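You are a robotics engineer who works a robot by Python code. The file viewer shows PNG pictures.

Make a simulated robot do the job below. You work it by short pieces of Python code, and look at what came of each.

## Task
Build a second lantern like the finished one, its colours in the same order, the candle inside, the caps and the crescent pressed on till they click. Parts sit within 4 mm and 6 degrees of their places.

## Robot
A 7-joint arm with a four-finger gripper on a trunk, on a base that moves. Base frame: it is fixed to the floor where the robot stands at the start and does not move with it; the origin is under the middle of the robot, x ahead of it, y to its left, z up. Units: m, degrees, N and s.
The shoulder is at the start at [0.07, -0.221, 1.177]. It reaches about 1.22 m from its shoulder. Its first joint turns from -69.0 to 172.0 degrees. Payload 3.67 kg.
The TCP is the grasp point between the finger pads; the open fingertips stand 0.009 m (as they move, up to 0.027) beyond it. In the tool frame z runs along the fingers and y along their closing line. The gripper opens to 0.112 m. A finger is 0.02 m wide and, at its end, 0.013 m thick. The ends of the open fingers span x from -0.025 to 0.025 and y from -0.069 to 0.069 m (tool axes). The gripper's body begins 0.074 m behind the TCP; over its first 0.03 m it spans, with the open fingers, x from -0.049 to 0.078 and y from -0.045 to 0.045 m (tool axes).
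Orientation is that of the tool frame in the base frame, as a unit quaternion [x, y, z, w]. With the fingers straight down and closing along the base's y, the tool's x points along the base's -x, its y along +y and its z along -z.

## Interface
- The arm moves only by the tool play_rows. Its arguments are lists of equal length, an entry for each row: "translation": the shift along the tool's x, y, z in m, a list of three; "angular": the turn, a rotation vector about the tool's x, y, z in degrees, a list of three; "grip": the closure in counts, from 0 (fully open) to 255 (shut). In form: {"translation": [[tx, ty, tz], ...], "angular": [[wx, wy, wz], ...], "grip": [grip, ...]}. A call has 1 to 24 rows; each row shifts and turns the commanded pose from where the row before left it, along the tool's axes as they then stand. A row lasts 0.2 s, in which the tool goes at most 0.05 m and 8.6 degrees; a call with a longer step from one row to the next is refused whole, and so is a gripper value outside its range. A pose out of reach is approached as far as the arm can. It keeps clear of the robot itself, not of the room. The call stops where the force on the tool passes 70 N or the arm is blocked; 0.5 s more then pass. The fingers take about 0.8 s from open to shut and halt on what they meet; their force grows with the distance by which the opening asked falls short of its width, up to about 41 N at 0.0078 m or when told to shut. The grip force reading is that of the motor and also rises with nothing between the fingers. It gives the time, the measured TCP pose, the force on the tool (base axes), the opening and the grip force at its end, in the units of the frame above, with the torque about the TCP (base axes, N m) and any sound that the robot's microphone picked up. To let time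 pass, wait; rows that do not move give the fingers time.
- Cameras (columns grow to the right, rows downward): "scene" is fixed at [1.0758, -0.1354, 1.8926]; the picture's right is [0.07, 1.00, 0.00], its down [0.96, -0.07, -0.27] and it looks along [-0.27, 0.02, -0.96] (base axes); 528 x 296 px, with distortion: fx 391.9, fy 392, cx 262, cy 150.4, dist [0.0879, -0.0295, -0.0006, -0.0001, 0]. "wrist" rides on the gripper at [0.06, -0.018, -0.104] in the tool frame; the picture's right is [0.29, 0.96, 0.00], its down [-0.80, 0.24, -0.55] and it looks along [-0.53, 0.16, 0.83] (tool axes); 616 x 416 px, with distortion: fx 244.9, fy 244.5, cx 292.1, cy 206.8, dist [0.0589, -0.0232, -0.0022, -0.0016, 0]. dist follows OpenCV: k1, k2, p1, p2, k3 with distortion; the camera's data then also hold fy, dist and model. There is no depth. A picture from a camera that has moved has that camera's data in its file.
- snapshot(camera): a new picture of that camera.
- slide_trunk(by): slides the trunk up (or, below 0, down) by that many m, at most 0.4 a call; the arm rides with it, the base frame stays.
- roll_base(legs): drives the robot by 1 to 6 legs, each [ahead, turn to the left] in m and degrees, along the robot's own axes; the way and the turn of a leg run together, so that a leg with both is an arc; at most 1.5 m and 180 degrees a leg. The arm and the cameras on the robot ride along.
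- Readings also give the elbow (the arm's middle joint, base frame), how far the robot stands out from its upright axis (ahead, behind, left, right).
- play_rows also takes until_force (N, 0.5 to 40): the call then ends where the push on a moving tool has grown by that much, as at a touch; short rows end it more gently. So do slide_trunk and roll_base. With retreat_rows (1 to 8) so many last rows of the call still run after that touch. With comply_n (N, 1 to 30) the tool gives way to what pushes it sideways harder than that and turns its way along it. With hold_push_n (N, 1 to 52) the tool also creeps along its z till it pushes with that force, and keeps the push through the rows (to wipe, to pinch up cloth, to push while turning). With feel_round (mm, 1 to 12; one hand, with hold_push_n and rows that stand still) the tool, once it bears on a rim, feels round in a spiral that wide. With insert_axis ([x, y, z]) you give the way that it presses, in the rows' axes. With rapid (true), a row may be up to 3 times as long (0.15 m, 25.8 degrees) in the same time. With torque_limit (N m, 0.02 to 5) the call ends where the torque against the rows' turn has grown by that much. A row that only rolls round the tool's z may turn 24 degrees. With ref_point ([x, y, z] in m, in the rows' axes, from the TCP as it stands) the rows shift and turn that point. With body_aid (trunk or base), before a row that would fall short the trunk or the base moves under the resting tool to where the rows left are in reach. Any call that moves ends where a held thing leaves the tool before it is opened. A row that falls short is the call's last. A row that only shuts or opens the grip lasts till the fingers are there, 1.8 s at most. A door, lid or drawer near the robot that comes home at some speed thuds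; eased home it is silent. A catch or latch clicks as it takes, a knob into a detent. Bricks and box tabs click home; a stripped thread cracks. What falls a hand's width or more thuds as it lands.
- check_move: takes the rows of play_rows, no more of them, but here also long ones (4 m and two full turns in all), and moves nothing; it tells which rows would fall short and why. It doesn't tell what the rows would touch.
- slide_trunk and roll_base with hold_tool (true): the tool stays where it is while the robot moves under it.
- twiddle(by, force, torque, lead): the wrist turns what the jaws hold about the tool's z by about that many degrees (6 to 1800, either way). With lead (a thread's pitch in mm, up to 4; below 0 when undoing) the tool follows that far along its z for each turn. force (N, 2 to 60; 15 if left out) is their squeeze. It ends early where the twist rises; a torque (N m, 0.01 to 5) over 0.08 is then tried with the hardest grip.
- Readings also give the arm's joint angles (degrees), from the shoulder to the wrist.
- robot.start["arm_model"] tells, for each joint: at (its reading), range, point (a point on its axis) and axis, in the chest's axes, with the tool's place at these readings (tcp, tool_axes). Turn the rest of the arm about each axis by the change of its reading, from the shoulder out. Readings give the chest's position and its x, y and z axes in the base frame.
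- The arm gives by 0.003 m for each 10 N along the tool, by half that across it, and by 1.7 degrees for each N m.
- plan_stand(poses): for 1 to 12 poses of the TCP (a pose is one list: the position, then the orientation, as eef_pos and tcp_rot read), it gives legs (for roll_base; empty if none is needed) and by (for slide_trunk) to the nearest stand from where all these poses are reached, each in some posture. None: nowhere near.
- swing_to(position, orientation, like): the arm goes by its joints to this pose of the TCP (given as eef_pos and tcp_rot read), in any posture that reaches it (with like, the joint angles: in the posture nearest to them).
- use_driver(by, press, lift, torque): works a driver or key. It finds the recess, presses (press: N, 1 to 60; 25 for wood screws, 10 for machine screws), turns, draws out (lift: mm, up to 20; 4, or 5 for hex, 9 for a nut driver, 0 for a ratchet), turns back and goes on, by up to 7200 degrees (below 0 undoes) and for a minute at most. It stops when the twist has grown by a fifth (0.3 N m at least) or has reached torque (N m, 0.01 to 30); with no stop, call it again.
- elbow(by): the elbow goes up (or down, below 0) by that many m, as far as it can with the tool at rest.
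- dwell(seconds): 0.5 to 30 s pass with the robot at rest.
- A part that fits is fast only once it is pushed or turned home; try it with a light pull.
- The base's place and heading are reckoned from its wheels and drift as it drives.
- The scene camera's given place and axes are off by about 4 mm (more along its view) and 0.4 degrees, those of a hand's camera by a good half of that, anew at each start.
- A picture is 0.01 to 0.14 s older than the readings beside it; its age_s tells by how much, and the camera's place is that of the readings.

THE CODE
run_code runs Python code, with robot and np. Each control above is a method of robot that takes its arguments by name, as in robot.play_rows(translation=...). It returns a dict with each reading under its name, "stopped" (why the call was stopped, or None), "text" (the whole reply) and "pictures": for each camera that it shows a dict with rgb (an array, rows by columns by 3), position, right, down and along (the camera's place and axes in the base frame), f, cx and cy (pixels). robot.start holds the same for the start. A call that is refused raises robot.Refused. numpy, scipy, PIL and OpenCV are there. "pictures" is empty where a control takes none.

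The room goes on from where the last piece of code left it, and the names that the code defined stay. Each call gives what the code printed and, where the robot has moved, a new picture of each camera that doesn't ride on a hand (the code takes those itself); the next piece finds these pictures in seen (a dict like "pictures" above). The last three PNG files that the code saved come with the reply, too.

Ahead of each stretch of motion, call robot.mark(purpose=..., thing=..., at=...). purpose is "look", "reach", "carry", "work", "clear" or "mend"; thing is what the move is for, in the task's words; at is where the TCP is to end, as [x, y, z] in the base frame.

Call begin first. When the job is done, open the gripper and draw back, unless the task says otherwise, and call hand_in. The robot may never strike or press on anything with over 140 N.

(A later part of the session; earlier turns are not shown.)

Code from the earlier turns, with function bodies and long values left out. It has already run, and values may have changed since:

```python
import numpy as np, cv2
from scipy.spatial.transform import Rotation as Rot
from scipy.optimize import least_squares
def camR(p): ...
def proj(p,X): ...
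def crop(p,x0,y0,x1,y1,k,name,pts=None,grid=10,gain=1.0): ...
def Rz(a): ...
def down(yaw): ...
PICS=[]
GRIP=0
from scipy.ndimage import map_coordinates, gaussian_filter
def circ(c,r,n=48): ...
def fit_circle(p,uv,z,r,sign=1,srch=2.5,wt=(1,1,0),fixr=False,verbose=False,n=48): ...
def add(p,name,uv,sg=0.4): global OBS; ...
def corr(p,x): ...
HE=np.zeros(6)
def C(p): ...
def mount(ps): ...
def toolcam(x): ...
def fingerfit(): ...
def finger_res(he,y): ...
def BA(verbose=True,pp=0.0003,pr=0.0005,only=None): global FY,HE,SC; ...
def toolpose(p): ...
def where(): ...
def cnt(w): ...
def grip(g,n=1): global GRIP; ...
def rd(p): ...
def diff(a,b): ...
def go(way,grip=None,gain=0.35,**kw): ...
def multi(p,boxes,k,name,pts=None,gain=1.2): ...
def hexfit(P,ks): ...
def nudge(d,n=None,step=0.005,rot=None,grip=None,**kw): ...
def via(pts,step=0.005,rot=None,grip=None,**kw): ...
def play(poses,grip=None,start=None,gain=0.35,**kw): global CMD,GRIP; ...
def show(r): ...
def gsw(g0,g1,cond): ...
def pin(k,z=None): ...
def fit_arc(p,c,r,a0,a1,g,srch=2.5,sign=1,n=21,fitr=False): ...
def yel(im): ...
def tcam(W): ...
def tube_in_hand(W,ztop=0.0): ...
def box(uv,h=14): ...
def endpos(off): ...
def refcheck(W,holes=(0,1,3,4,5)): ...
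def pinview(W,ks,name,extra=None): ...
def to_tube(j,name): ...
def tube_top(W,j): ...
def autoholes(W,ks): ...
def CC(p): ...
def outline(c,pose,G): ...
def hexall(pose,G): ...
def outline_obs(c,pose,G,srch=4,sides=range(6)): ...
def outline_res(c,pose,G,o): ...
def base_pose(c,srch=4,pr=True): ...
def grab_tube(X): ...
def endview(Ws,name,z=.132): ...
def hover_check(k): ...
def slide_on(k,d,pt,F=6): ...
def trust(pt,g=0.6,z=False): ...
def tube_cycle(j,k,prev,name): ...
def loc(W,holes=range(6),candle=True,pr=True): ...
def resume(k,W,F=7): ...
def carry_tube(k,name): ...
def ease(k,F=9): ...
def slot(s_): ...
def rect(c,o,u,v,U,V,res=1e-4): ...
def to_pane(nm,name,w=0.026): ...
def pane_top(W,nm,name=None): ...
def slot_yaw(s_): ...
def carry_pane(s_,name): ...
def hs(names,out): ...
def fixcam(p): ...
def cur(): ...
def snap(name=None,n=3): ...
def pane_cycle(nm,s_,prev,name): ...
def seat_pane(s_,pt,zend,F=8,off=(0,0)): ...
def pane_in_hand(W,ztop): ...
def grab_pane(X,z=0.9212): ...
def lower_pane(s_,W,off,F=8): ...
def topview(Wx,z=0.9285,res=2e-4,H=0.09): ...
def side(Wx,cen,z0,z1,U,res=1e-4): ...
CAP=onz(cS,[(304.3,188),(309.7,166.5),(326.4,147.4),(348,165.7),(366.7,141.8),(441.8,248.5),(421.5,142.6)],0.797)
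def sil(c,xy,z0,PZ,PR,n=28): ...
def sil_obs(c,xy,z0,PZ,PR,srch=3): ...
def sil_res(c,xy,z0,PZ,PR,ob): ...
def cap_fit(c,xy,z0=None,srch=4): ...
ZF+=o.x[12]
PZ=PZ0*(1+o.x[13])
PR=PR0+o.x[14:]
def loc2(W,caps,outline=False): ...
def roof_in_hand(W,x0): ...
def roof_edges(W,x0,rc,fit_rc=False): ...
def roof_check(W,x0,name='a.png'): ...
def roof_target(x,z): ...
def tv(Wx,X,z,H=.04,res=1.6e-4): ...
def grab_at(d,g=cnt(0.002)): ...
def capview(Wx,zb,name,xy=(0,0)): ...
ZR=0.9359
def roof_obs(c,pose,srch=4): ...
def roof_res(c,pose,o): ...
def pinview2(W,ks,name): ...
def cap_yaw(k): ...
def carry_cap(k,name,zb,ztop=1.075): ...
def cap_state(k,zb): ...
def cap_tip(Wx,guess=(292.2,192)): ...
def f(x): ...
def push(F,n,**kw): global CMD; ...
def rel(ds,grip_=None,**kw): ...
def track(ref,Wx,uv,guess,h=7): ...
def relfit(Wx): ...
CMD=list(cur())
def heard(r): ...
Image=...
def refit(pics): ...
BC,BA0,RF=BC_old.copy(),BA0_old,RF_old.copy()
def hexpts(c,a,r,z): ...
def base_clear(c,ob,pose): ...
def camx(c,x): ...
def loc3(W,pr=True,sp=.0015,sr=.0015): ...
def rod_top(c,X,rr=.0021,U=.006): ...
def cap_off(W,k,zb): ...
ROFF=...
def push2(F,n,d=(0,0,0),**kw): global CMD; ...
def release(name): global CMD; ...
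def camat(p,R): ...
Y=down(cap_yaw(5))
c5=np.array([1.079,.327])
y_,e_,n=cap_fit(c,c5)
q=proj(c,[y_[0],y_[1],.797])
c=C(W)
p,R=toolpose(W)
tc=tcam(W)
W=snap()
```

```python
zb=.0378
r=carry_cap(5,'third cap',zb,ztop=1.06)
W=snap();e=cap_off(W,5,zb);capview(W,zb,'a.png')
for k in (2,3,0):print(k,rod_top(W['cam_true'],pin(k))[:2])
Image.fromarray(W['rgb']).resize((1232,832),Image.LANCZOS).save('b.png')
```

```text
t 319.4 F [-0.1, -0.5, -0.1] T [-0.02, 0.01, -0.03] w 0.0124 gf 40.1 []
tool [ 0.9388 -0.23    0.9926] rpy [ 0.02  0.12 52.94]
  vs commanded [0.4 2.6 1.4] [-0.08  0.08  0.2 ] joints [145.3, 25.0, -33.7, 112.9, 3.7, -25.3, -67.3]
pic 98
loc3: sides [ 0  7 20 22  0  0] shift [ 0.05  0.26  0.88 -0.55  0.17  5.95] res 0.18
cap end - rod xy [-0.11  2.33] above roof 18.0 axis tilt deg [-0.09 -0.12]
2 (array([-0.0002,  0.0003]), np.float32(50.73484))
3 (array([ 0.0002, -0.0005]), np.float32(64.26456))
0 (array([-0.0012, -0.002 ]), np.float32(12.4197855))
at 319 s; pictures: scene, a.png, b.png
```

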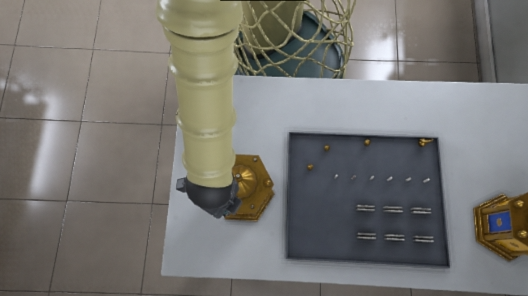

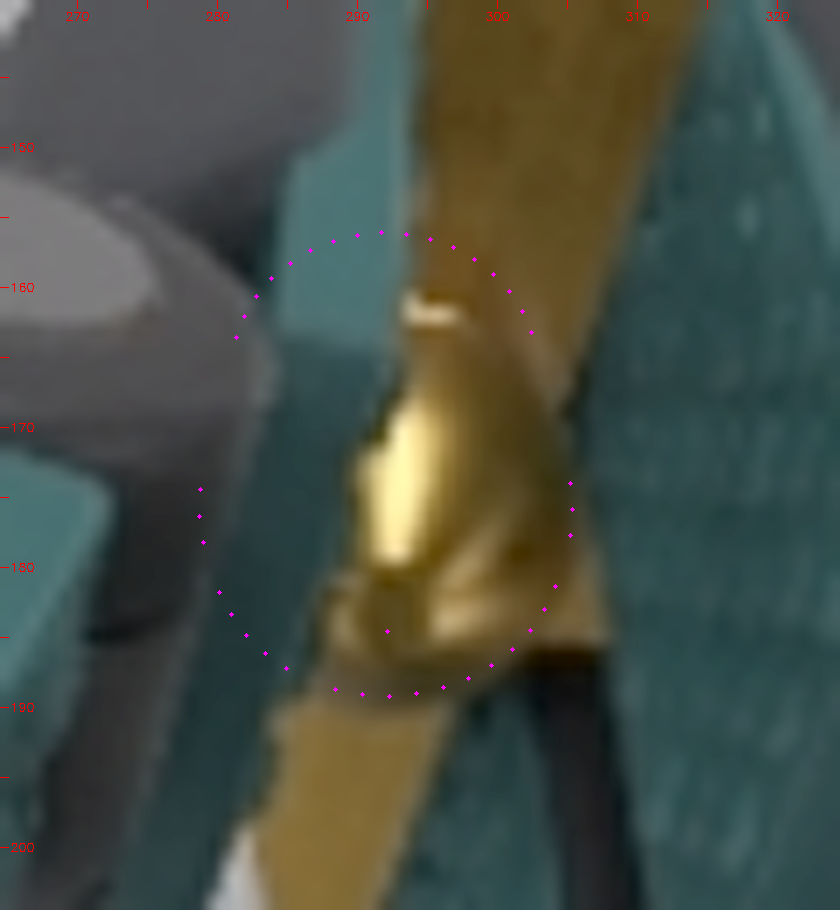

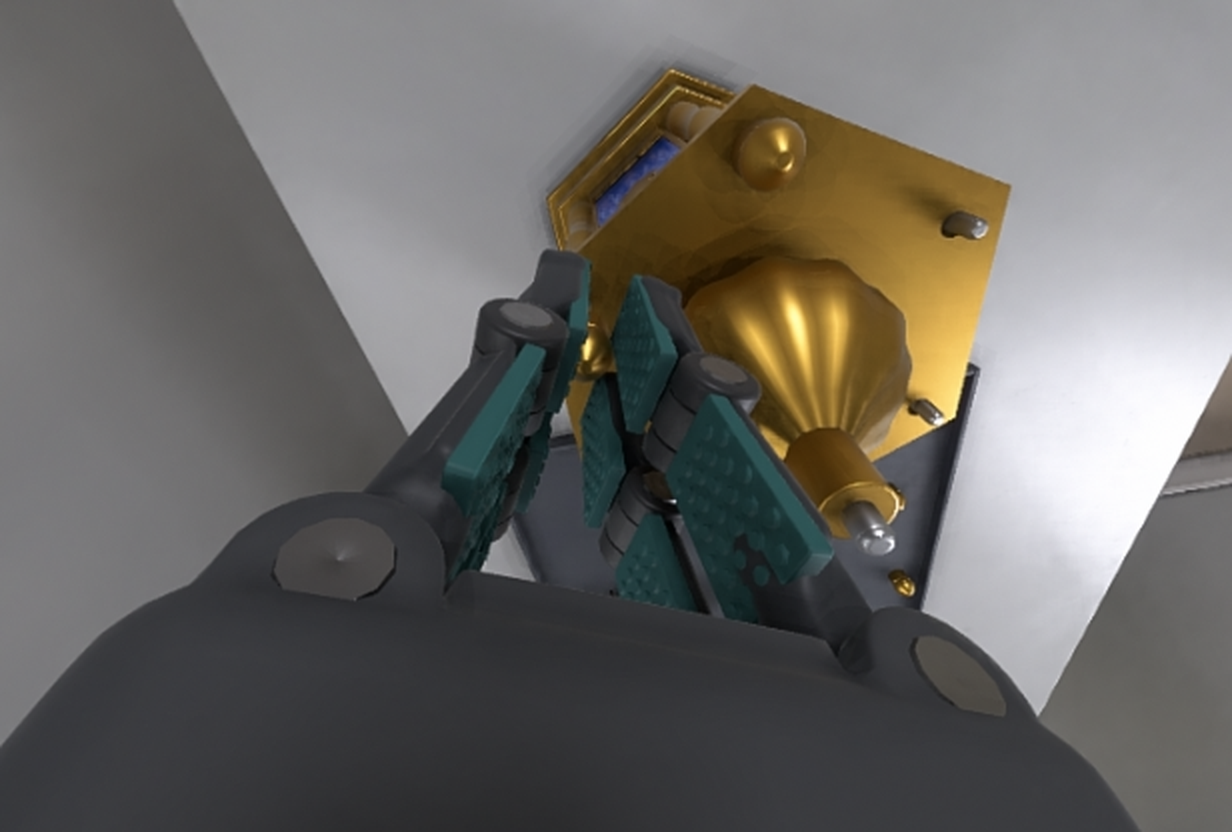

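```python
def aim(k):
    a=np.radians(BA0+60*k);y=np.radians(cap_yaw(k));return ROFF[k]+.0005*np.array([np.cos(a),np.sin(a),0])+.0004*np.array([np.cos(y),np.sin(y),0])
def centre(e,k,h=.0045):
    d=-(e-aim(k));d[2]=min(h-e[2],0);return rel([d*.6,d*.4],gain=0)
r=centre(e,5)
W=snap();e=cap_off(W,5,zb);print('off aim',np.round((e-aim(5))*1e3,2))
for k in (2,3):print(k,rod_top(W['cam_true'],pin(k))[:2])
```

```text
t 320.1 F [-0.3, -0.7, -0.8] T [0.01, 0.02, 0.03] w 0.0124 gf 40.2 []
tool [ 0.9385 -0.2342  0.9887] rpy [ 0.06  0.07 52.95]
  vs commanded [-0.7  0.3  0.3] [-0.    0.08  0.17] joints [145.1, 25.4, -33.8, 112.7, 3.5, -25.2, -67.5]
pic 99
loc3: sides [ 0  7 17 22  0  0] shift [-2.49  0.66 -2.59  0.58 -0.11  6.73] res 0.13
cap end - rod xy [ 2.1  -2.02] above roof 17.6 axis tilt deg [-0.09  0.02]
off aim [ 1.47 -2.04  7.11]
2 (array([-0.0002,  0.0014]), np.float32(50.3132))
3 (array([ 0.0002, -0.0004]), np.float32(60.669937))
at 320 s; pictures: scene
```

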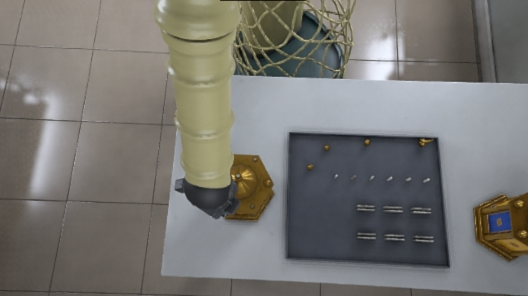

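```python
def disc(c,X,r,S=.003,U=.007):
    res=1e-4;us=np.arange(-U,U,res);G=X+np.stack(list(np.meshgrid(us,us))+[np.zeros((len(us),)*2)],-1)
    q=proj(c,G.reshape(-1,3)).reshape(len(us),len(us),2).astype(np.float32);im=cv2.remap(c['rgb'],q[...,0],q[...,1],cv2.INTER_CUBIC).astype(np.float32)
    L=np.log(im+25);gy,gx=np.gradient(gaussian_filter(L,(1.5,1.5,0)),axis=(0,1));a=np.linspace(0,2*np.pi,32,endpoint=False);n=int(S/res);m=len(us)//2;sc=np.zeros((2*n+1,)*2)
    for t in a:
        dx,dy=int(round(r/res*np.cos(t))),int(round(r/res*np.sin(t)));g=gx*np.cos(t)+gy*np.sin(t);h=-gx*np.sin(t)+gy*np.cos(t)
        v=np.sqrt(np.linalg.norm(g,axis=2))-.7*np.sqrt(np.linalg.norm(h,axis=2));sc+=v[m+dy-n:m+dy+n+1,m+dx-n:m+dx+n+1]
    mag=np.sqrt(np.hypot(gx,gy).mean(2));inner=cv2.blur(mag,(int(r/res),)*2);sc=sc/32-.5*inner[m-n:m+n+1,m-n:m+n+1]
    j,i=np.unravel_index(sc.argmax(),sc.shape);d=np.array([i-n,j-n])*res
    out=cv2.resize(im.astype(np.uint8),None,fx=2,fy=2);cv2.circle(out,(2*(m+i-n),2*(m+j-n)),int(2*r/res),(255,0,255),1);cv2.circle(out,(2*m,2*m),2,(0,255,0),-1)
    return d,sc.max(),out
LM={'top':(np.array([RF[0],RF[1],ZR+.0871]),.0024),'c4':(pin(4,ZR+.0235)+ROFF[4],.0017),'r2':(pin(2),.0016),'r3':(pin(3),.0016),'c1':(pin(1,ZR+.0235),.0017),'r1':(pin(1),.0016)}
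VIS={68:['top','r1','r2','r3'],87:['top','c4','r1','r2','r3'],90:['top','c4','r2'],93:['top','c4','r2','c1'],98:['top','c4','r2','r3'],99:['top','c4','r2','r3']}
OBS={};cols=[]
for i,ks in VIS.items():
    Wx=PICS[i];loc3(Wx,False);c=Wx['cam_true'];ims=[]
    for k in ks:
        d,s_,im=disc(c,*LM[k]);OBS[i,k]=proj(c,LM[k][0]+[*d,0]);cv2.putText(im,f'{i} {k}',(4,16),0,.5,(255,0,0),1);ims.append(im)
    cols.append(np.vstack(ims+[np.zeros_like(ims[0])]*(5-len(ims))))
Image.fromarray(np.hstack(cols)).save('a.png')
```

```text
at 320 s; pictures: a.png
```

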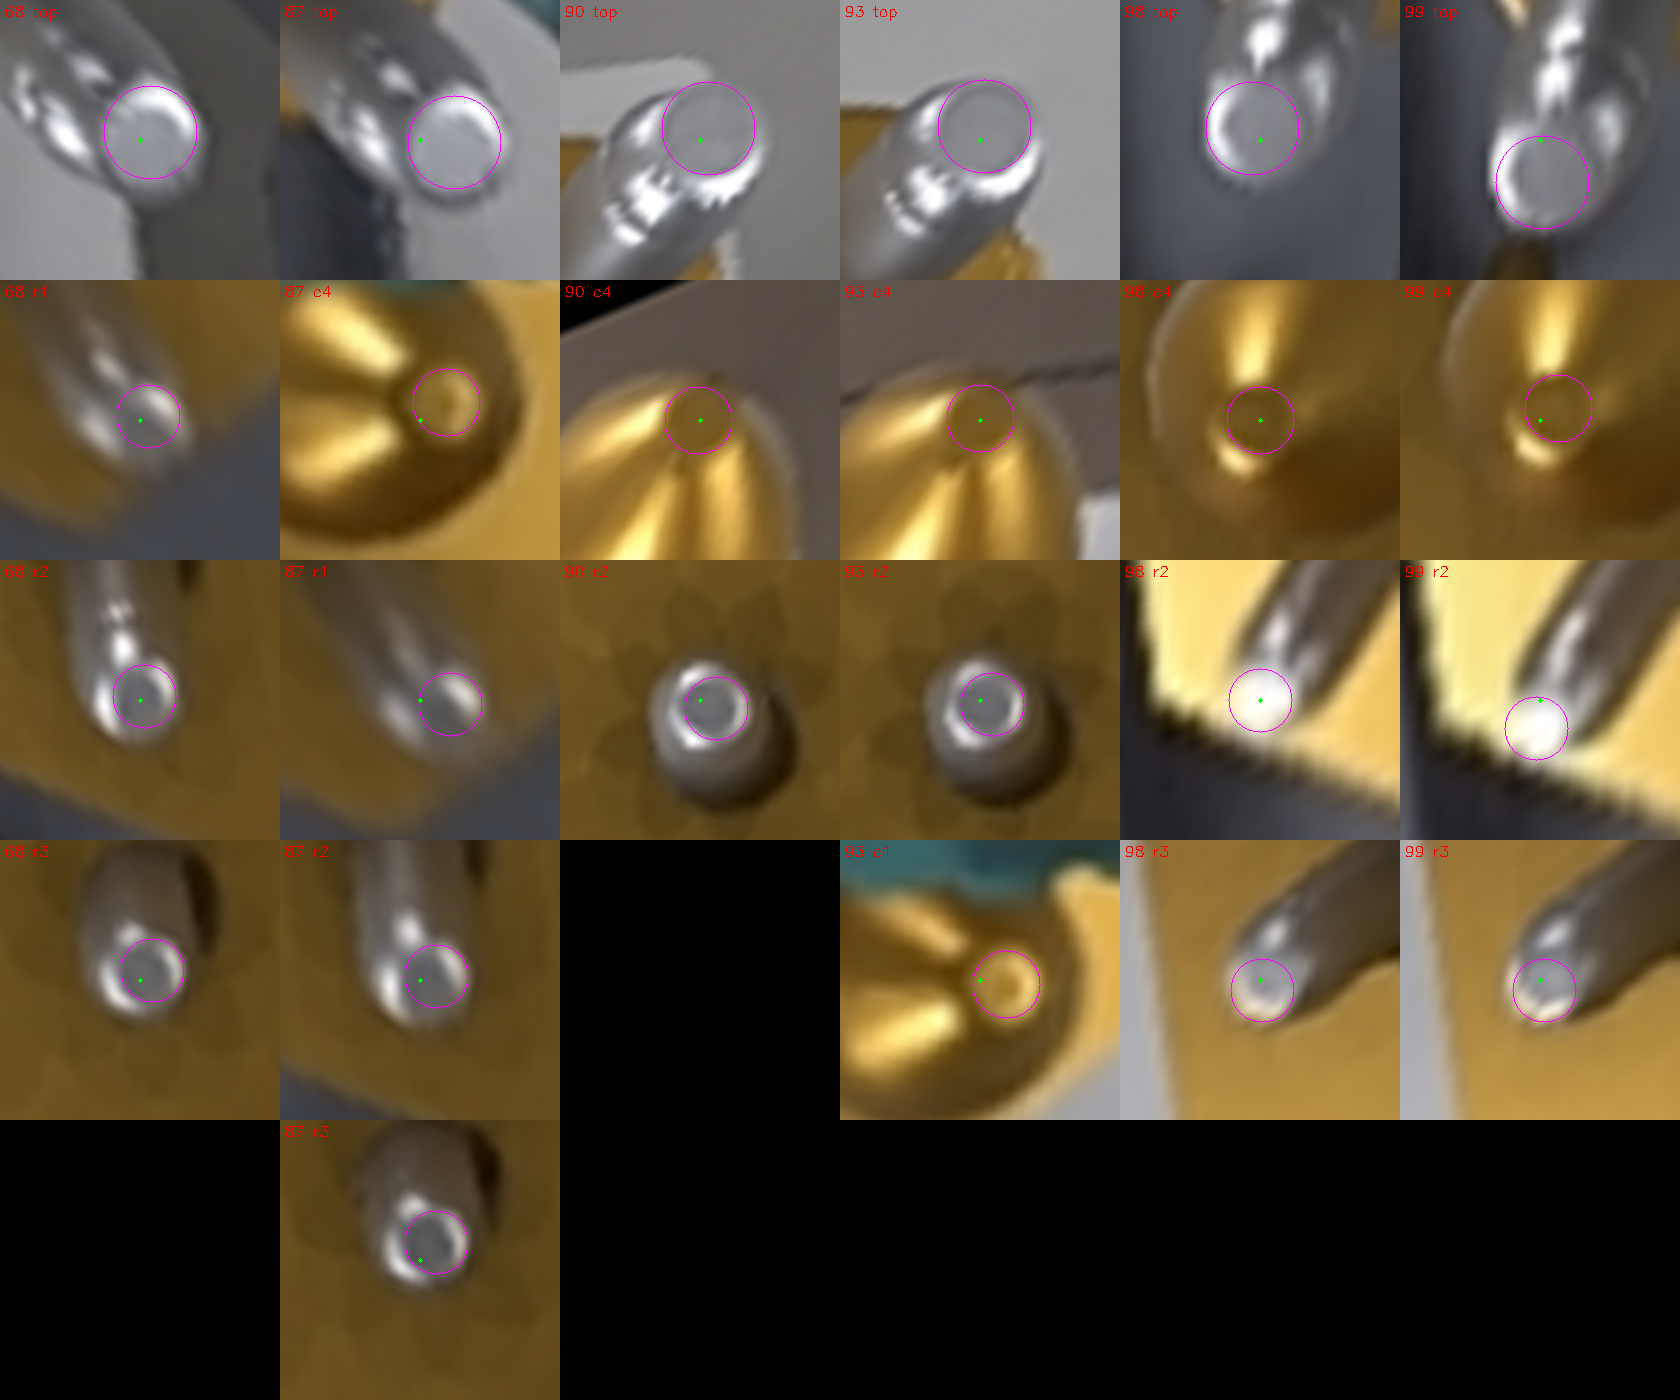

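```python
for k in('r1','r2','r3'): LM[k]=(LM[k][0],.0013)
LM['top']=(LM['top'][0],.0022)
LM0={k:v[0].copy() for k,v in LM.items()}
OUT={}
def observe(i,ks,S=.003):
    Wx=PICS[i];c=Wx['cam_true']
    for k in ks:
        d,s_,im=disc(c,*LM[k],S=S);OBS[i,k]=proj(c,LM[k][0]+[*d,0])
    OUT[i]=base_clear(c,roof_obs(c,RF,3),RF);VIS[i]=list(ks)
def bundle(ids,free=True,pr=True):
    ks=sorted({k for i in ids for k in VIS[i]});n=len(ids);cs=[C(PICS[i]) for i in ids]
    def f(x):
        L={k:(LM0[k]+x[6*n+3*j:6*n+3*j+3] if free else LM[k][0]) for j,k in enumerate(ks)};out=[x[6*n:]/np.tile([.001,.001,.0005],len(ks))]
        for m,i in enumerate(ids):
            y=x[6*m:6*m+6];c=camx(cs[m],y-[0,0,0,0,0,0]);out+=[(y[:3]-SH0)/.0011,y[3:5]/.0015,[(y[5]-.006)/.004],roof_res(c,RF,OUT[i])/1.0]+[(proj(c,L[k])-OBS[i,k])/.35 for k in VIS[i]]
        return np.concatenate(out)
    o=least_squares(f,np.zeros(6*n+3*len(ks)),loss='soft_l1',f_scale=1.5,x_scale=1e-3);x=o.x
    if free:
        for j,k in enumerate(ks): LM[k]=(LM0[k]+x[6*n+3*j:6*n+3*j+3],LM[k][1])
        if pr: print({k:np.round((LM[k][0]-LM0[k])*1e3,1).tolist() for k in ks})
    for m,i in enumerate(ids):
        c=camx(cs[m],x[6*m:6*m+6]);PICS[i]['cam_true']=c
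        if pr: print(i,'shift',np.round(x[6*m:6*m+6]*1e3,1),'res',{k:np.round(proj(c,LM[k][0])-OBS[i,k],1).tolist() for k in VIS[i]})
SH0=np.zeros(3)
for i in VIS: observe(i,VIS[i])
bundle(list(VIS))
def capoff2(W,k,zb):
    c=W['cam_true'];tcv=toolcam(HE);Rt=Rot.from_matrix(camR(c)@camR(tcv).T);tp=c['position']-Rt.apply(tcv['position'])
    b=tp+Rt.apply([0,0,zb]);print('cap end - rod xy',np.round((b-pin(k))[:2]*1e3,2),'above roof',round((b[2]-ZR)*1e3,1));return b-pin(k)
capoff2(PICS[98],5,zb);e=capoff2(PICS[99],5,zb)
for i,k,z_,ks in((85,4,.031,['top','r1','r2','r3']),(86,4,.031,['top','r1','r2','r3']),(91,1,.0328,['top','c4','r2']),(92,1,.0328,['top','c4','r2'])):
    loc3(PICS[i],False);observe(i,ks);bundle([i],False);capoff2(PICS[i],k,z_)
```

```text
{'c1': [1.0, 0.1, 0.1], 'c4': [0.1, -0.1, 0.0], 'r1': [0.2, 0.8, 0.2], 'r2': [0.1, 0.1, 0.2], 'r3': [0.2, 0.4, -0.3], 'top': [-0.0, -0.3, 0.2]}
68 shift [-0.7 -0.1 -0.2 -2.1 -0.1  1.8] res {'top': [0.3, 0.0], 'r1': [-0.1, 0.2], 'r2': [-0.1, 0.3], 'r3': [0.0, 0.1]}
87 shift [ 1.   1.2 -0.   1.   0.7  6.9] res {'top': [-0.3, 0.2], 'c4': [-0.3, -0.4], 'r1': [0.1, -0.3], 'r2': [0.0, -0.4], 'r3': [0.5, 0.2]}
90 shift [ 0.4  0.2  0.4  0.2 -0.2  7.5] res {'top': [-0.0, -0.0], 'c4': [-0.0, 0.1], 'r2': [-0.0, -0.1]}
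93 shift [ 0.7  0.2 -1.4 -1.2  0.   7.2] res {'top': [0.1, -0.0], 'c4': [-0.0, 0.1], 'r2': [0.0, -0.0], 'c1': [0.0, -0.1]}
98 shift [-0.3  0.6  0.7  1.3  0.6  6.9] res {'top': [-0.2, -0.2], 'c4': [0.2, 0.0], 'r2': [0.1, -0.0], 'r3': [-0.1, -0.6]}
99 shift [-0.8 -0.4 -0.7 -0.2 -1.4  6.1] res {'top': [0.2, 0.0], 'c4': [-0.1, 0.2], 'r2': [-0.2, 0.1], 'r3': [0.1, -0.1]}
cap end - rod xy [0.11 2.23] above roof 18.3
cap end - rod xy [ 0.64 -1.11] above roof 15.7
85 shift [-0.9  0.8  1.3  2.4  2.2  7.8] res {'top': [-2.9, 0.1], 'r1': [0.4, 0.2], 'r2': [0.2, -0.3], 'r3': [0.9, 0.4]}
cap end - rod xy [0.86 0.18] above roof -0.4
86 shift [-1.4  1.9  1.   2.6  1.3  6.1] res {'top': [-2.5, 0.1], 'r1': [0.5, 0.1], 'r2': [0.3, -0.2], 'r3': [0.5, 0.1]}
cap end - rod xy [0.89 0.24] above roof -0.3
91 shift [-0.4  0.6 -1.1  0.4 -0.6  8.8] res {'top': [-0.1, -0.1], 'c4': [-0.3, 0.2], 'r2': [0.1, -0.0]}
cap end - rod xy [-0.55 -0.15] above roof 13.7
92 shift [-0.4  0.5 -0.3 -0.2 -0.9  3.7] res {'top': [0.2, 0.2], 'c4': [-10.1, -7.4], 'r2': [-0.6, -0.2]}
cap end - rod xy [0.73 0.36] above roof 0.4
at 320 s; pictures: none, as the robot has not moved
```

```python
P=pin(5);robot.mark(purpose='work',thing='third cap',at=[P[0],P[1],ZR+zb])
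r=push2(15,12,(-.0002,.0012))
def locate(ks,k,zb,pr=True):
    W=snap();i=len(PICS)-1;W['cam_true']=camx(C(W),np.array([0,0,0,0,0,.006]))
    observe(i,ks);bundle([i],False,False);observe(i,ks,.0015);bundle([i],False,pr);return W,capoff2(W,k,zb)
W,e=locate(['top','c4','r2','r3'],5,zb);capview(W,zb,'a.png')
```

```text
t 322.7 F [-1.0, -1.0, 12.2] T [-0.02, 0.0, 0.04] w 0.0124 gf 39.4 ['mean force: [-1.05, -0.23, 10.18]', 'heard: snap']
tool [ 0.9384 -0.2321  0.9746] rpy [ 0.02  0.17 53.02]
pic 100
100 shift [-1.1  0.2 -0.2 -2.  -5.1  8.8] res {'top': [0.1, 0.6], 'c4': [0.3, 0.1], 'r2': [-0.1, -0.3], 'r3': [-0.1, -0.4]}
cap end - rod xy [1.14 0.13] above roof 1.0
at 323 s; pictures: scene, a.png
```

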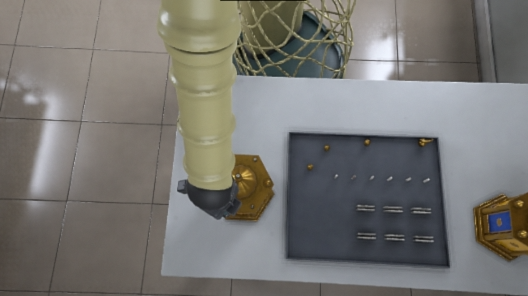

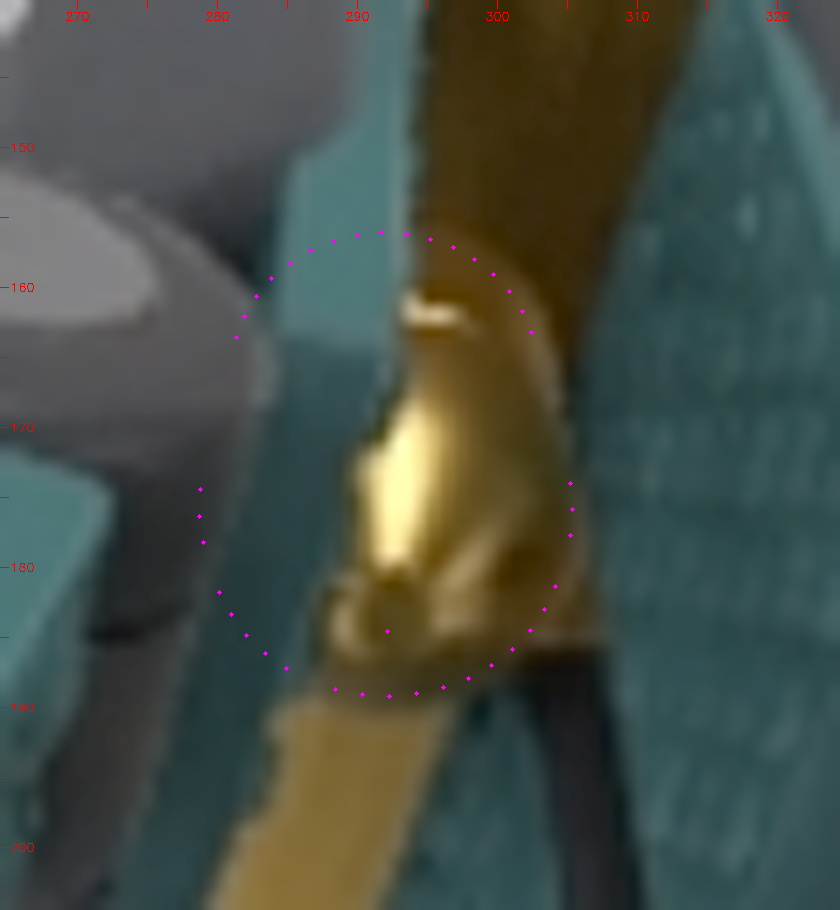

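```python
def hover_cap(j,k,name,zh,op,ztop=1.07,zg=.817):
    c=CAP[j];Y=down(cap_yaw(k));robot.mark(purpose='reach',thing=name,at=[c[0],c[1],zg]);x,y,z=CMD[0]
    r=go([((x,y,ztop),CMD[1],0.03),((c[0],c[1]-.03,ztop),Y,0.09),((c[0],c[1],.89),Y,0.02),((c[0],c[1],zh),Y)],grip=gsw(GRIP,cnt(op),lambda p:p[1]>-.08))
    W=snap();cc=C(W);y_,e,n=cap_fit(cc,c);p,R=toolpose(W);print('cap',y_,e,n,'cap-tool',np.round((y_-p[:2])*1e3,1),p)
    Image.fromarray(W['rgb']).resize((1232,832),Image.LANCZOS).save('b.png')
    q=proj(cc,[y_[0],y_[1],.797]);crop(W,*box(q,30),10,'a.png',pts=np.vstack([sil(cc,y_,ZF,PZ,PR,40)[0],proj(cc,[y_[0],y_[1],ZF+.0235])]),gain=1.3,grid=5)
    return W,y_-p[:2],p
r=rel([(0,0,.004),(0,0,.0028),(0,0,0),(0,0,0)],gain=0)
if 'pop' not in heard(r) and r['mean force'][2]<-1:
    r=release('third cap')
    if 'pop' not in heard(r):
        Wr=snap()
        W,dc,p=hover_cap(4,2,'fourth cap',.849,.023,zg=.822)
```

```text
t 323.6 F [1.0, 0.4, -1.4] T [-0.02, -0.06, 0.03] w 0.0124 gf 39.9 ['mean force: [1.44, 0.44, -1.27]']
tool [ 0.9383 -0.2321  0.9746] rpy [ 0.05  0.09 53.  ]
  vs commanded [-0.7  1.2 -6.8] [-0.03  0.08  0.23] joints [143.7, 26.3, -33.1, 112.6, 3.3, -23.7, -67.2]
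t 325.3 F [-0.3, -0.4, 0.3] T [-0.01, -0.02, -0.01] w 0.0192 gf 0.1 []
tool [ 0.94   -0.2336  1.0029] rpy [ 0.04 -0.02 52.99]
  vs commanded [ 0.9 -0.2 -0.2] [0.06 0.01 0.22] joints [146.4, 24.8, -34.2, 112.8, 3.0, -26.3, -66.9]
pic 101
t 329.8 F [0.3, -0.5, -0.7] T [-0.02, 0.02, 0.01] w 0.0232 gf 0.1 []
tool [0.7721 0.18   0.8481] rpy [-0.16 -0.01 52.91]
  vs commanded [ 1.8  0.9 -0.9] [-0.09 -0.14  0.16] joints [125.9, -5.4, 0.9, 120.6, 22.6, -5.5, -40.5]
pic 102
cap [0.7712 0.1784] 0.6054886393968527 27 cap-tool [-1.  -1.6] [0.7721 0.18   0.8481]
at 330 s; pictures: scene, b.png, a.png
```

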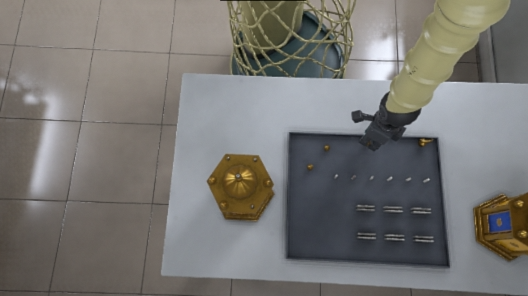

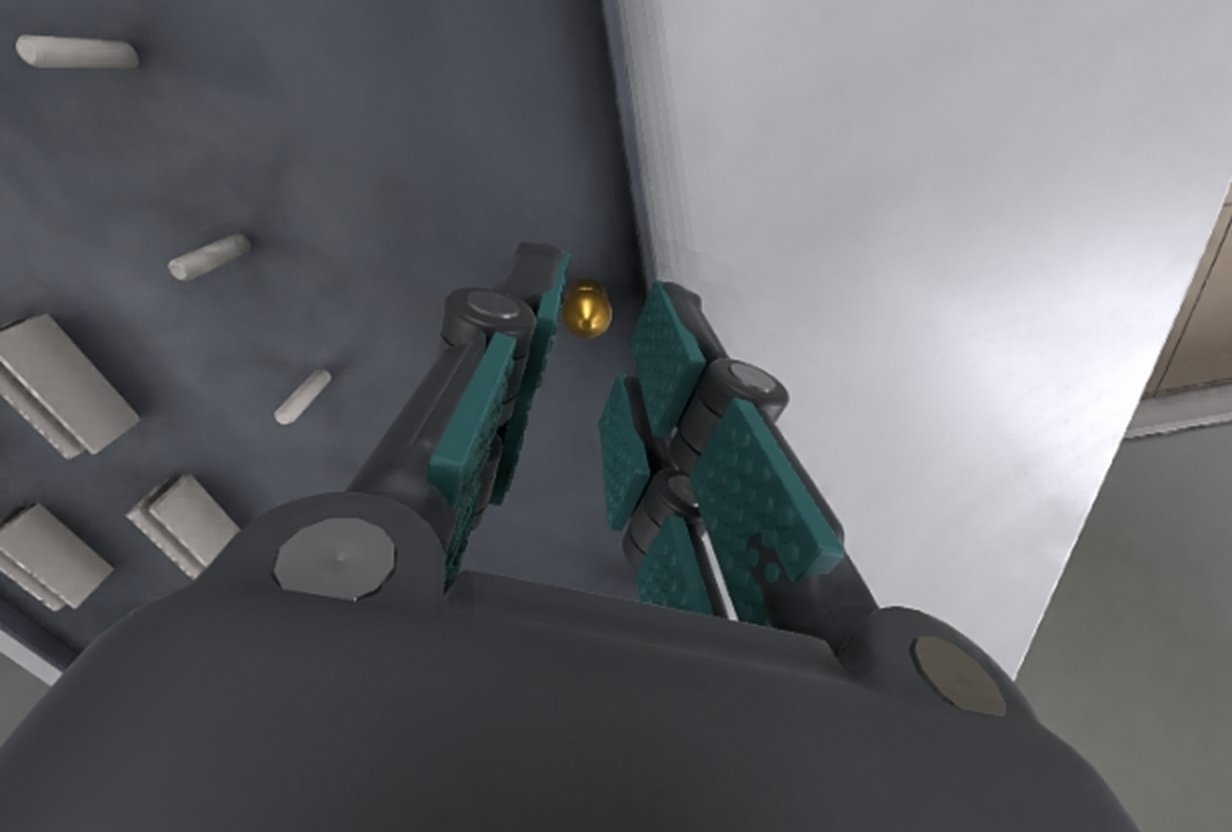

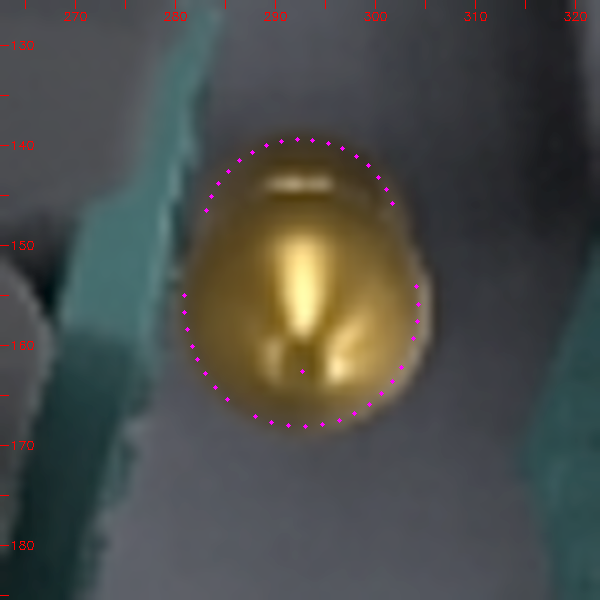

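```python
dz=.822-p[2]
r=rel([(dc[0],dc[1],dz*.4),(0,0,dz*.33),(0,0,dz*.18),(0,0,dz*.09)],gain=0,until_force=4)
W=snap();c=C(W);p,R=toolpose(W);y_,e_,n=cap_fit(c,CAP[4]);print(p,'cap-tool',np.round((y_-p[:2])*1e3,1))
capview(W,p[2]-ZF,'a.png')
```

```text
t 331.8 F [-0.1, 0.5, 0.5] T [-0.01, 0.05, 0.0] w 0.0232 gf 0.3 ["stopped in row 4: the force on the tool changed by as much as was asked; the commanded pose now lies on the row's line, as far along as the tool got"]
tool [0.7688 0.1781 0.8224] rpy [-0.24  0.06 52.91]
  vs commanded [-0.9  0.4 -0.4] [-0.18 -0.14  0.13] joints [122.9, -4.6, 1.1, 119.6, 22.2, -3.5, -40.5]
pic 103
[0.7688 0.1781 0.8224] cap-tool [0.  0.4]
at 332 s; pictures: scene, a.png
```

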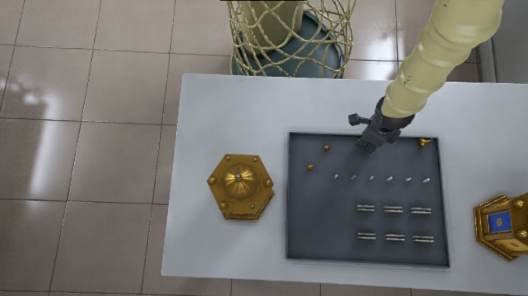

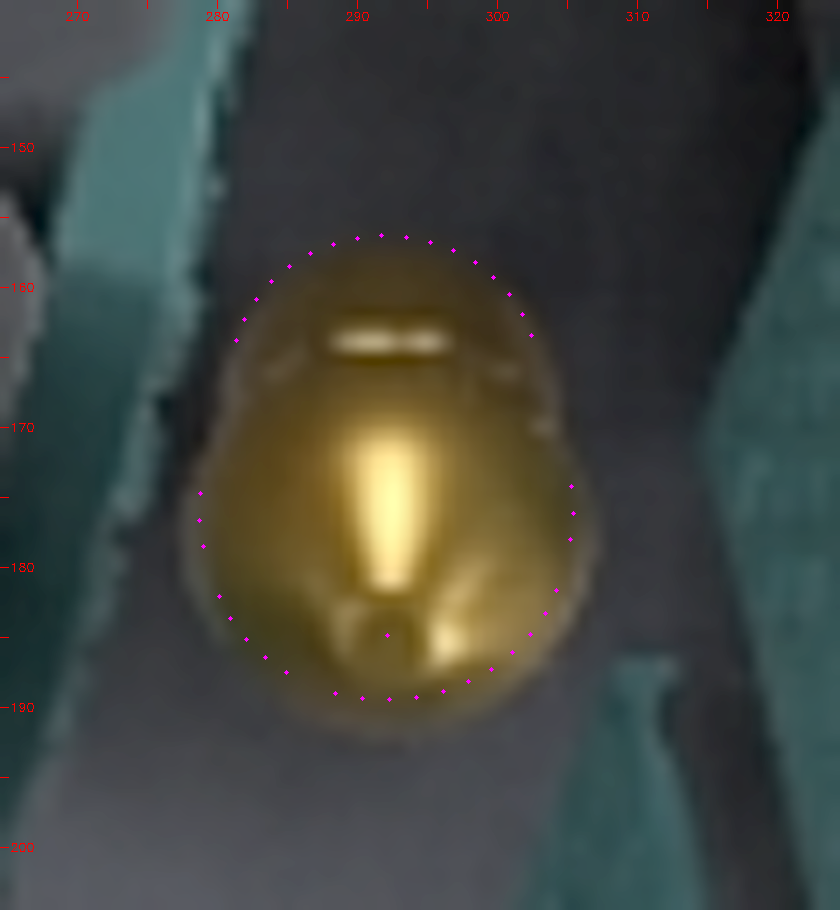

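```python
r=rel([(0,0,.0007),(0,0,0)],[GRIP,cnt(.002)],gain=0)
W=snap();capview(W,.0365,'a.png')
```

```text
t 332.4 F [-0.4, -0.4, 0.4] T [-0.01, 0.0, -0.02] w 0.0119 gf 35.3 []
tool [0.7695 0.1776 0.8232] rpy [-0.21  0.06 52.84]
  vs commanded [-0.2 -0.1 -0.3] [-0.16 -0.11  0.07] joints [123.0, -4.6, 1.1, 119.6, 22.2, -3.5, -40.5]
pic 104
at 332 s; pictures: scene, a.png
```

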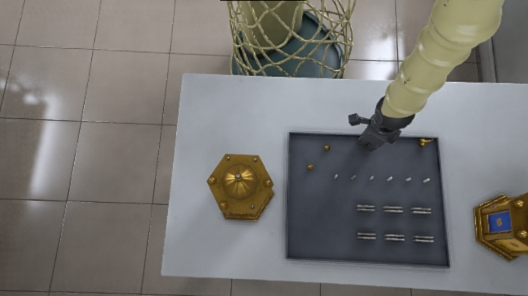

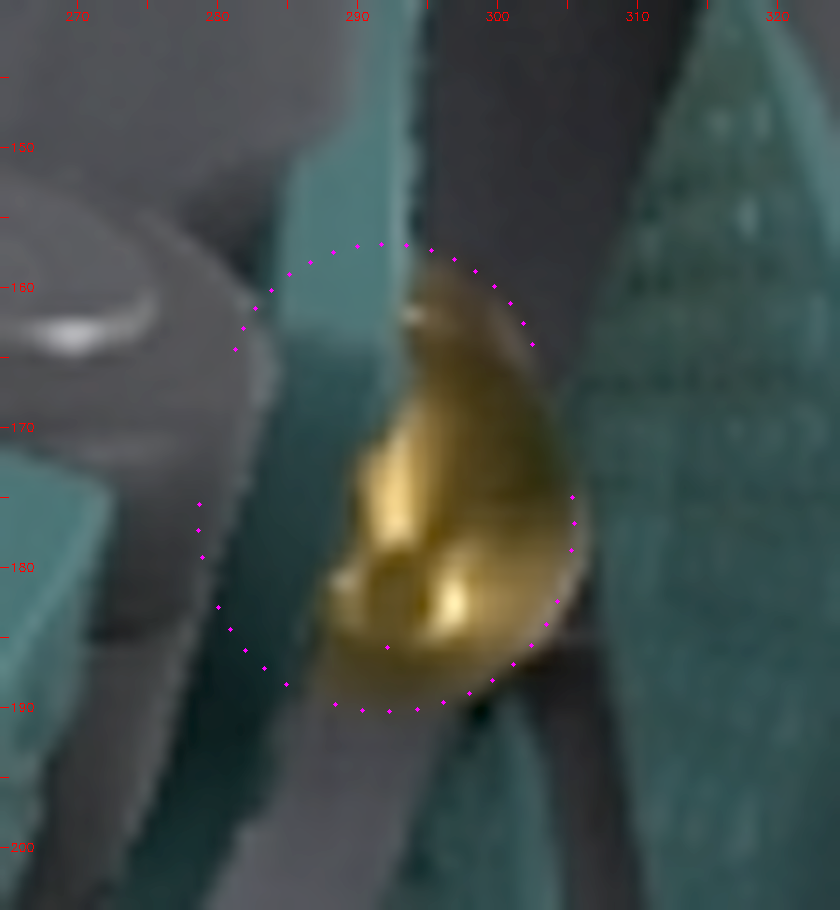

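```python
robot.mark(purpose='mend',thing='fourth cap',at=list(cur()[0]+[.0007,.0009,-.0005]))
r=rel([(0,0,0),(.0007,.0009,-.0005)],cnt(.0175),gain=0)
W=snap();capview(W,.0378,'a.png')
ims=[]
for i in (96,97,103,104,len(PICS)-1):
    crop(PICS[i],272,150,314,198,8,'t.bmp',pts=np.vstack([sil(tcam(W),(0,0),.0378,-PZ,PR,40)[0],proj(tcam(W),[0,0,.0378-.0235])]),grid=5,gain=1.5);ims.append(np.array(Image.open('t.bmp')))
Image.fromarray(np.hstack(ims)).save('a.png')
```

```text
t 333.2 F [-0.2, 0.1, -0.7] T [0.03, -0.02, -0.01] w 0.0172 gf 0.0 []
tool [0.7697 0.1775 0.823 ] rpy [-0.2   0.06 52.84]
  vs commanded [-0.7 -1.1  0. ] [-0.15 -0.1   0.06] joints [122.9, -4.6, 1.1, 119.6, 22.2, -3.6, -40.6]
pic 105
at 333 s; pictures: scene, a.png
```

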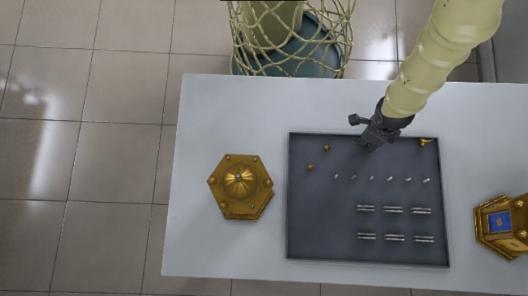

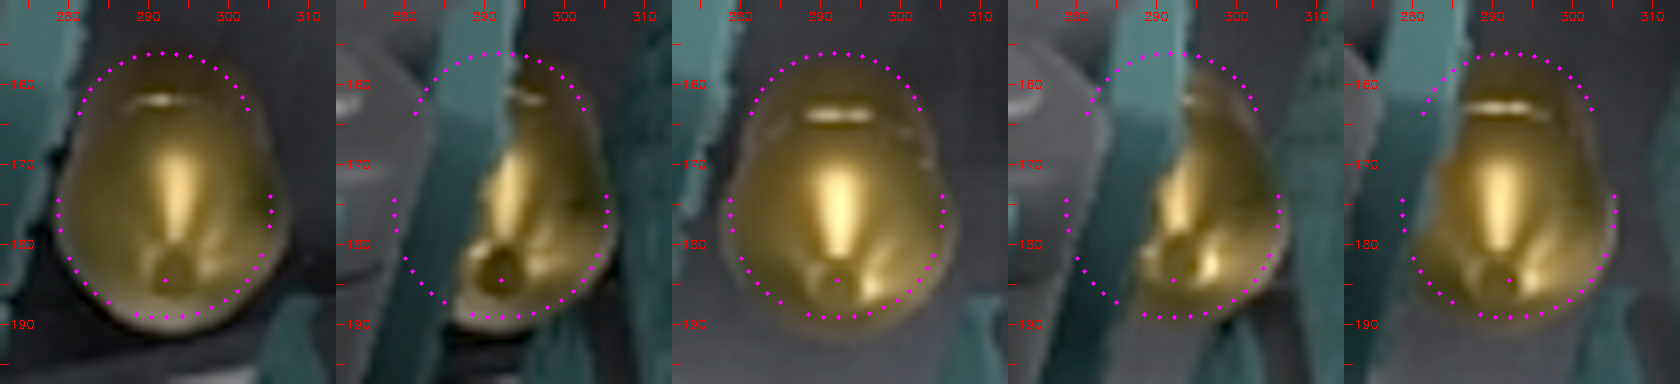

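```python
def strip(ids,zb):
    ims=[]
    for i in ids:
        crop(PICS[i],272,150,314,198,10,'t.bmp',pts=np.vstack([sil(tcam(W),(0,0),zb,-PZ,PR,40)[0],proj(tcam(W),[0,0,zb-.0235])]),grid=5,gain=1.5);ims.append(np.array(Image.open('t.bmp')))
    Image.fromarray(np.hstack(ims)).save('a.png')
r=rel([(.0009,.0005,-.0002),(0,0,0)],gain=0)
W=snap();strip((97,105,len(PICS)-1),.0378)
```

```text
t 333.7 F [0.9, -0.6, -0.1] T [0.02, -0.05, -0.01] w 0.0172 gf 0.1 []
tool [0.7712 0.1787 0.8241] rpy [-0.22  0.07 52.9 ]
  vs commanded [-0.  -0.4  1.3] [-0.18 -0.11  0.13] joints [122.9, -4.7, 1.1, 119.4, 22.2, -3.7, -40.5]
pic 106
at 334 s; pictures: scene, a.png
```

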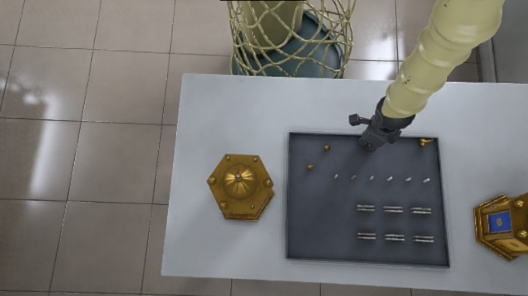

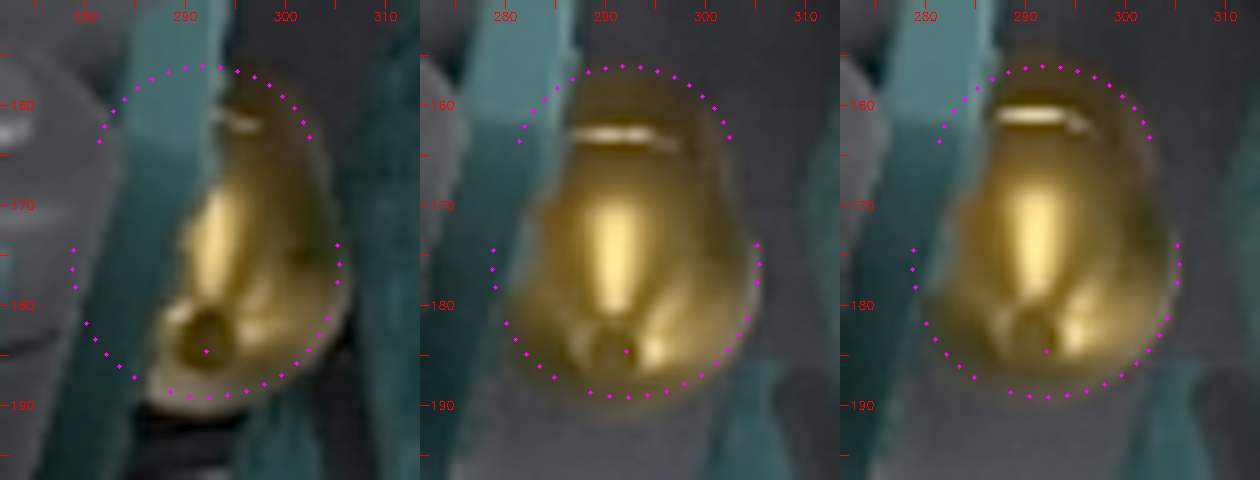

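```python
r=rel([(.0006,-.0005,-.0009),(0,0,0),(0,0,0)],[GRIP,GRIP,cnt(.002)],gain=0)
W=snap();strip((97,106,len(PICS)-1),.0378)
```

```text
t 334.6 F [-0.9, 1.0, 2.0] T [0.03, 0.06, 0.04] w 0.0119 gf 36.1 ['mean force: [-1.04, 0.74, 2.13]']
tool [0.7722 0.1772 0.8209] rpy [-0.01  0.2  53.02]
  vs commanded [ 0.3 -1.3 -1. ] [-0.15  0.13  0.25] joints [122.7, -4.6, 1.0, 119.2, 22.1, -4.0, -40.5]
pic 107
at 335 s; pictures: scene, a.png
```

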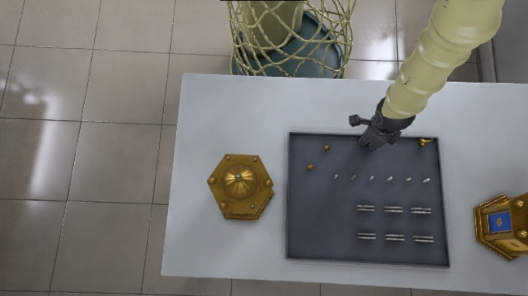

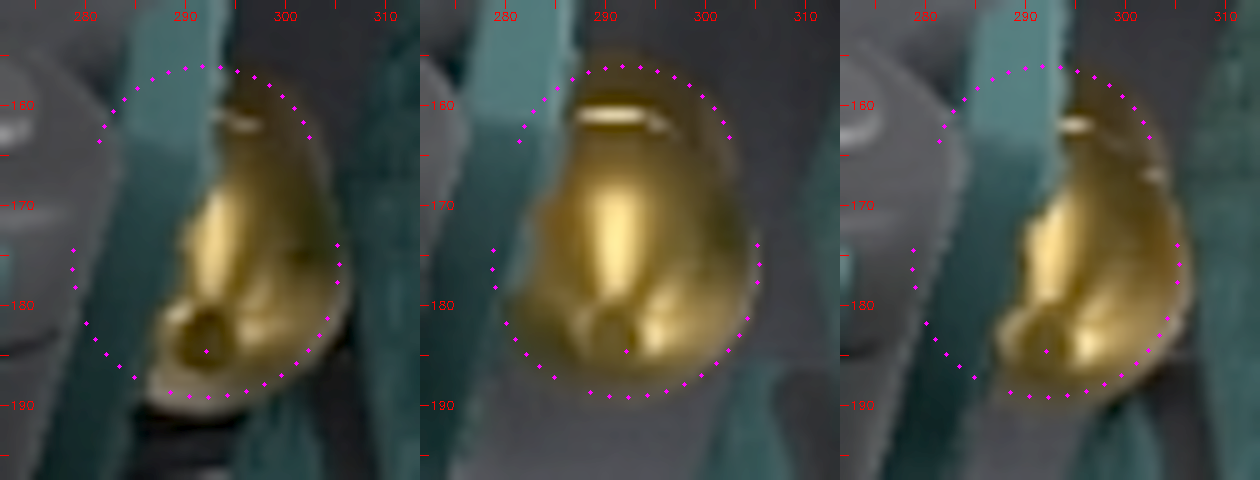

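```python
zb=.0376
r=carry_cap(2,'fourth cap',zb,ztop=1.035)
W=snap();W['cam_true']=camx(C(W),np.array([0,0,0,0,0,.006]));loc3(W)
LM0['c5']=pin(5,ZR+.0235)+[.0008,0,0];LM['c5']=(LM0['c5'].copy(),.0017)
LM0['r0']=pin(0)+[.0004,.0002,0];LM['r0']=(LM0['r0'].copy(),.0013)
def lmview(i,ks,name='a.png'):
    c=PICS[i]['cam_true'];ims=[]
    for k in ks:
        d,s_,im=disc(c,*LM[k]);cv2.putText(im,f'{i} {k}',(4,16),0,.5,(255,0,0),1);ims.append(im);print(k,np.round(proj(c,LM[k][0])),np.round(d*1e3,1),round(float(s_),3))
    Image.fromarray(np.hstack(ims)).save(name)
lmview(len(PICS)-1,['top','c4','c5','r0','r3','c1'])
Image.fromarray(W['rgb']).resize((1232,832),Image.LANCZOS).save('b.png')
```

```text
t 338.4 F [-0.1, 0.7, -0.3] T [-0.01, 0.01, 0.01] w 0.0119 gf 35.6 []
tool [ 0.831  -0.1511  0.9896] rpy [-0.08  0.08 52.93]
  vs commanded [ 0.5 -0.8 -1.4] [-0.12 -0.02  0.18] joints [148.4, 19.0, -29.3, 129.0, 2.8, -14.6, -60.0]
pic 108
loc3: sides [ 8  0  0  0 12 10] shift [-1.59  1.21  1.07 -0.24 -0.33  1.52] res 0.88
top [ 98. 205.] [ 0.1 -0.7] 0.27
c4 [ 90. -29.] [-3. -3.] 0.0
c5 [29. 98.] [ 0.  -0.2] 0.251
r0 [128. 200.] [-2.7  3. ] 0.051
r3 [266.  38.] [ 1.6 -0.5] 0.18
c1 [223. 235.] [-3.  -1.7] 0.035
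at 338 s; pictures: scene, a.png, b.png
```

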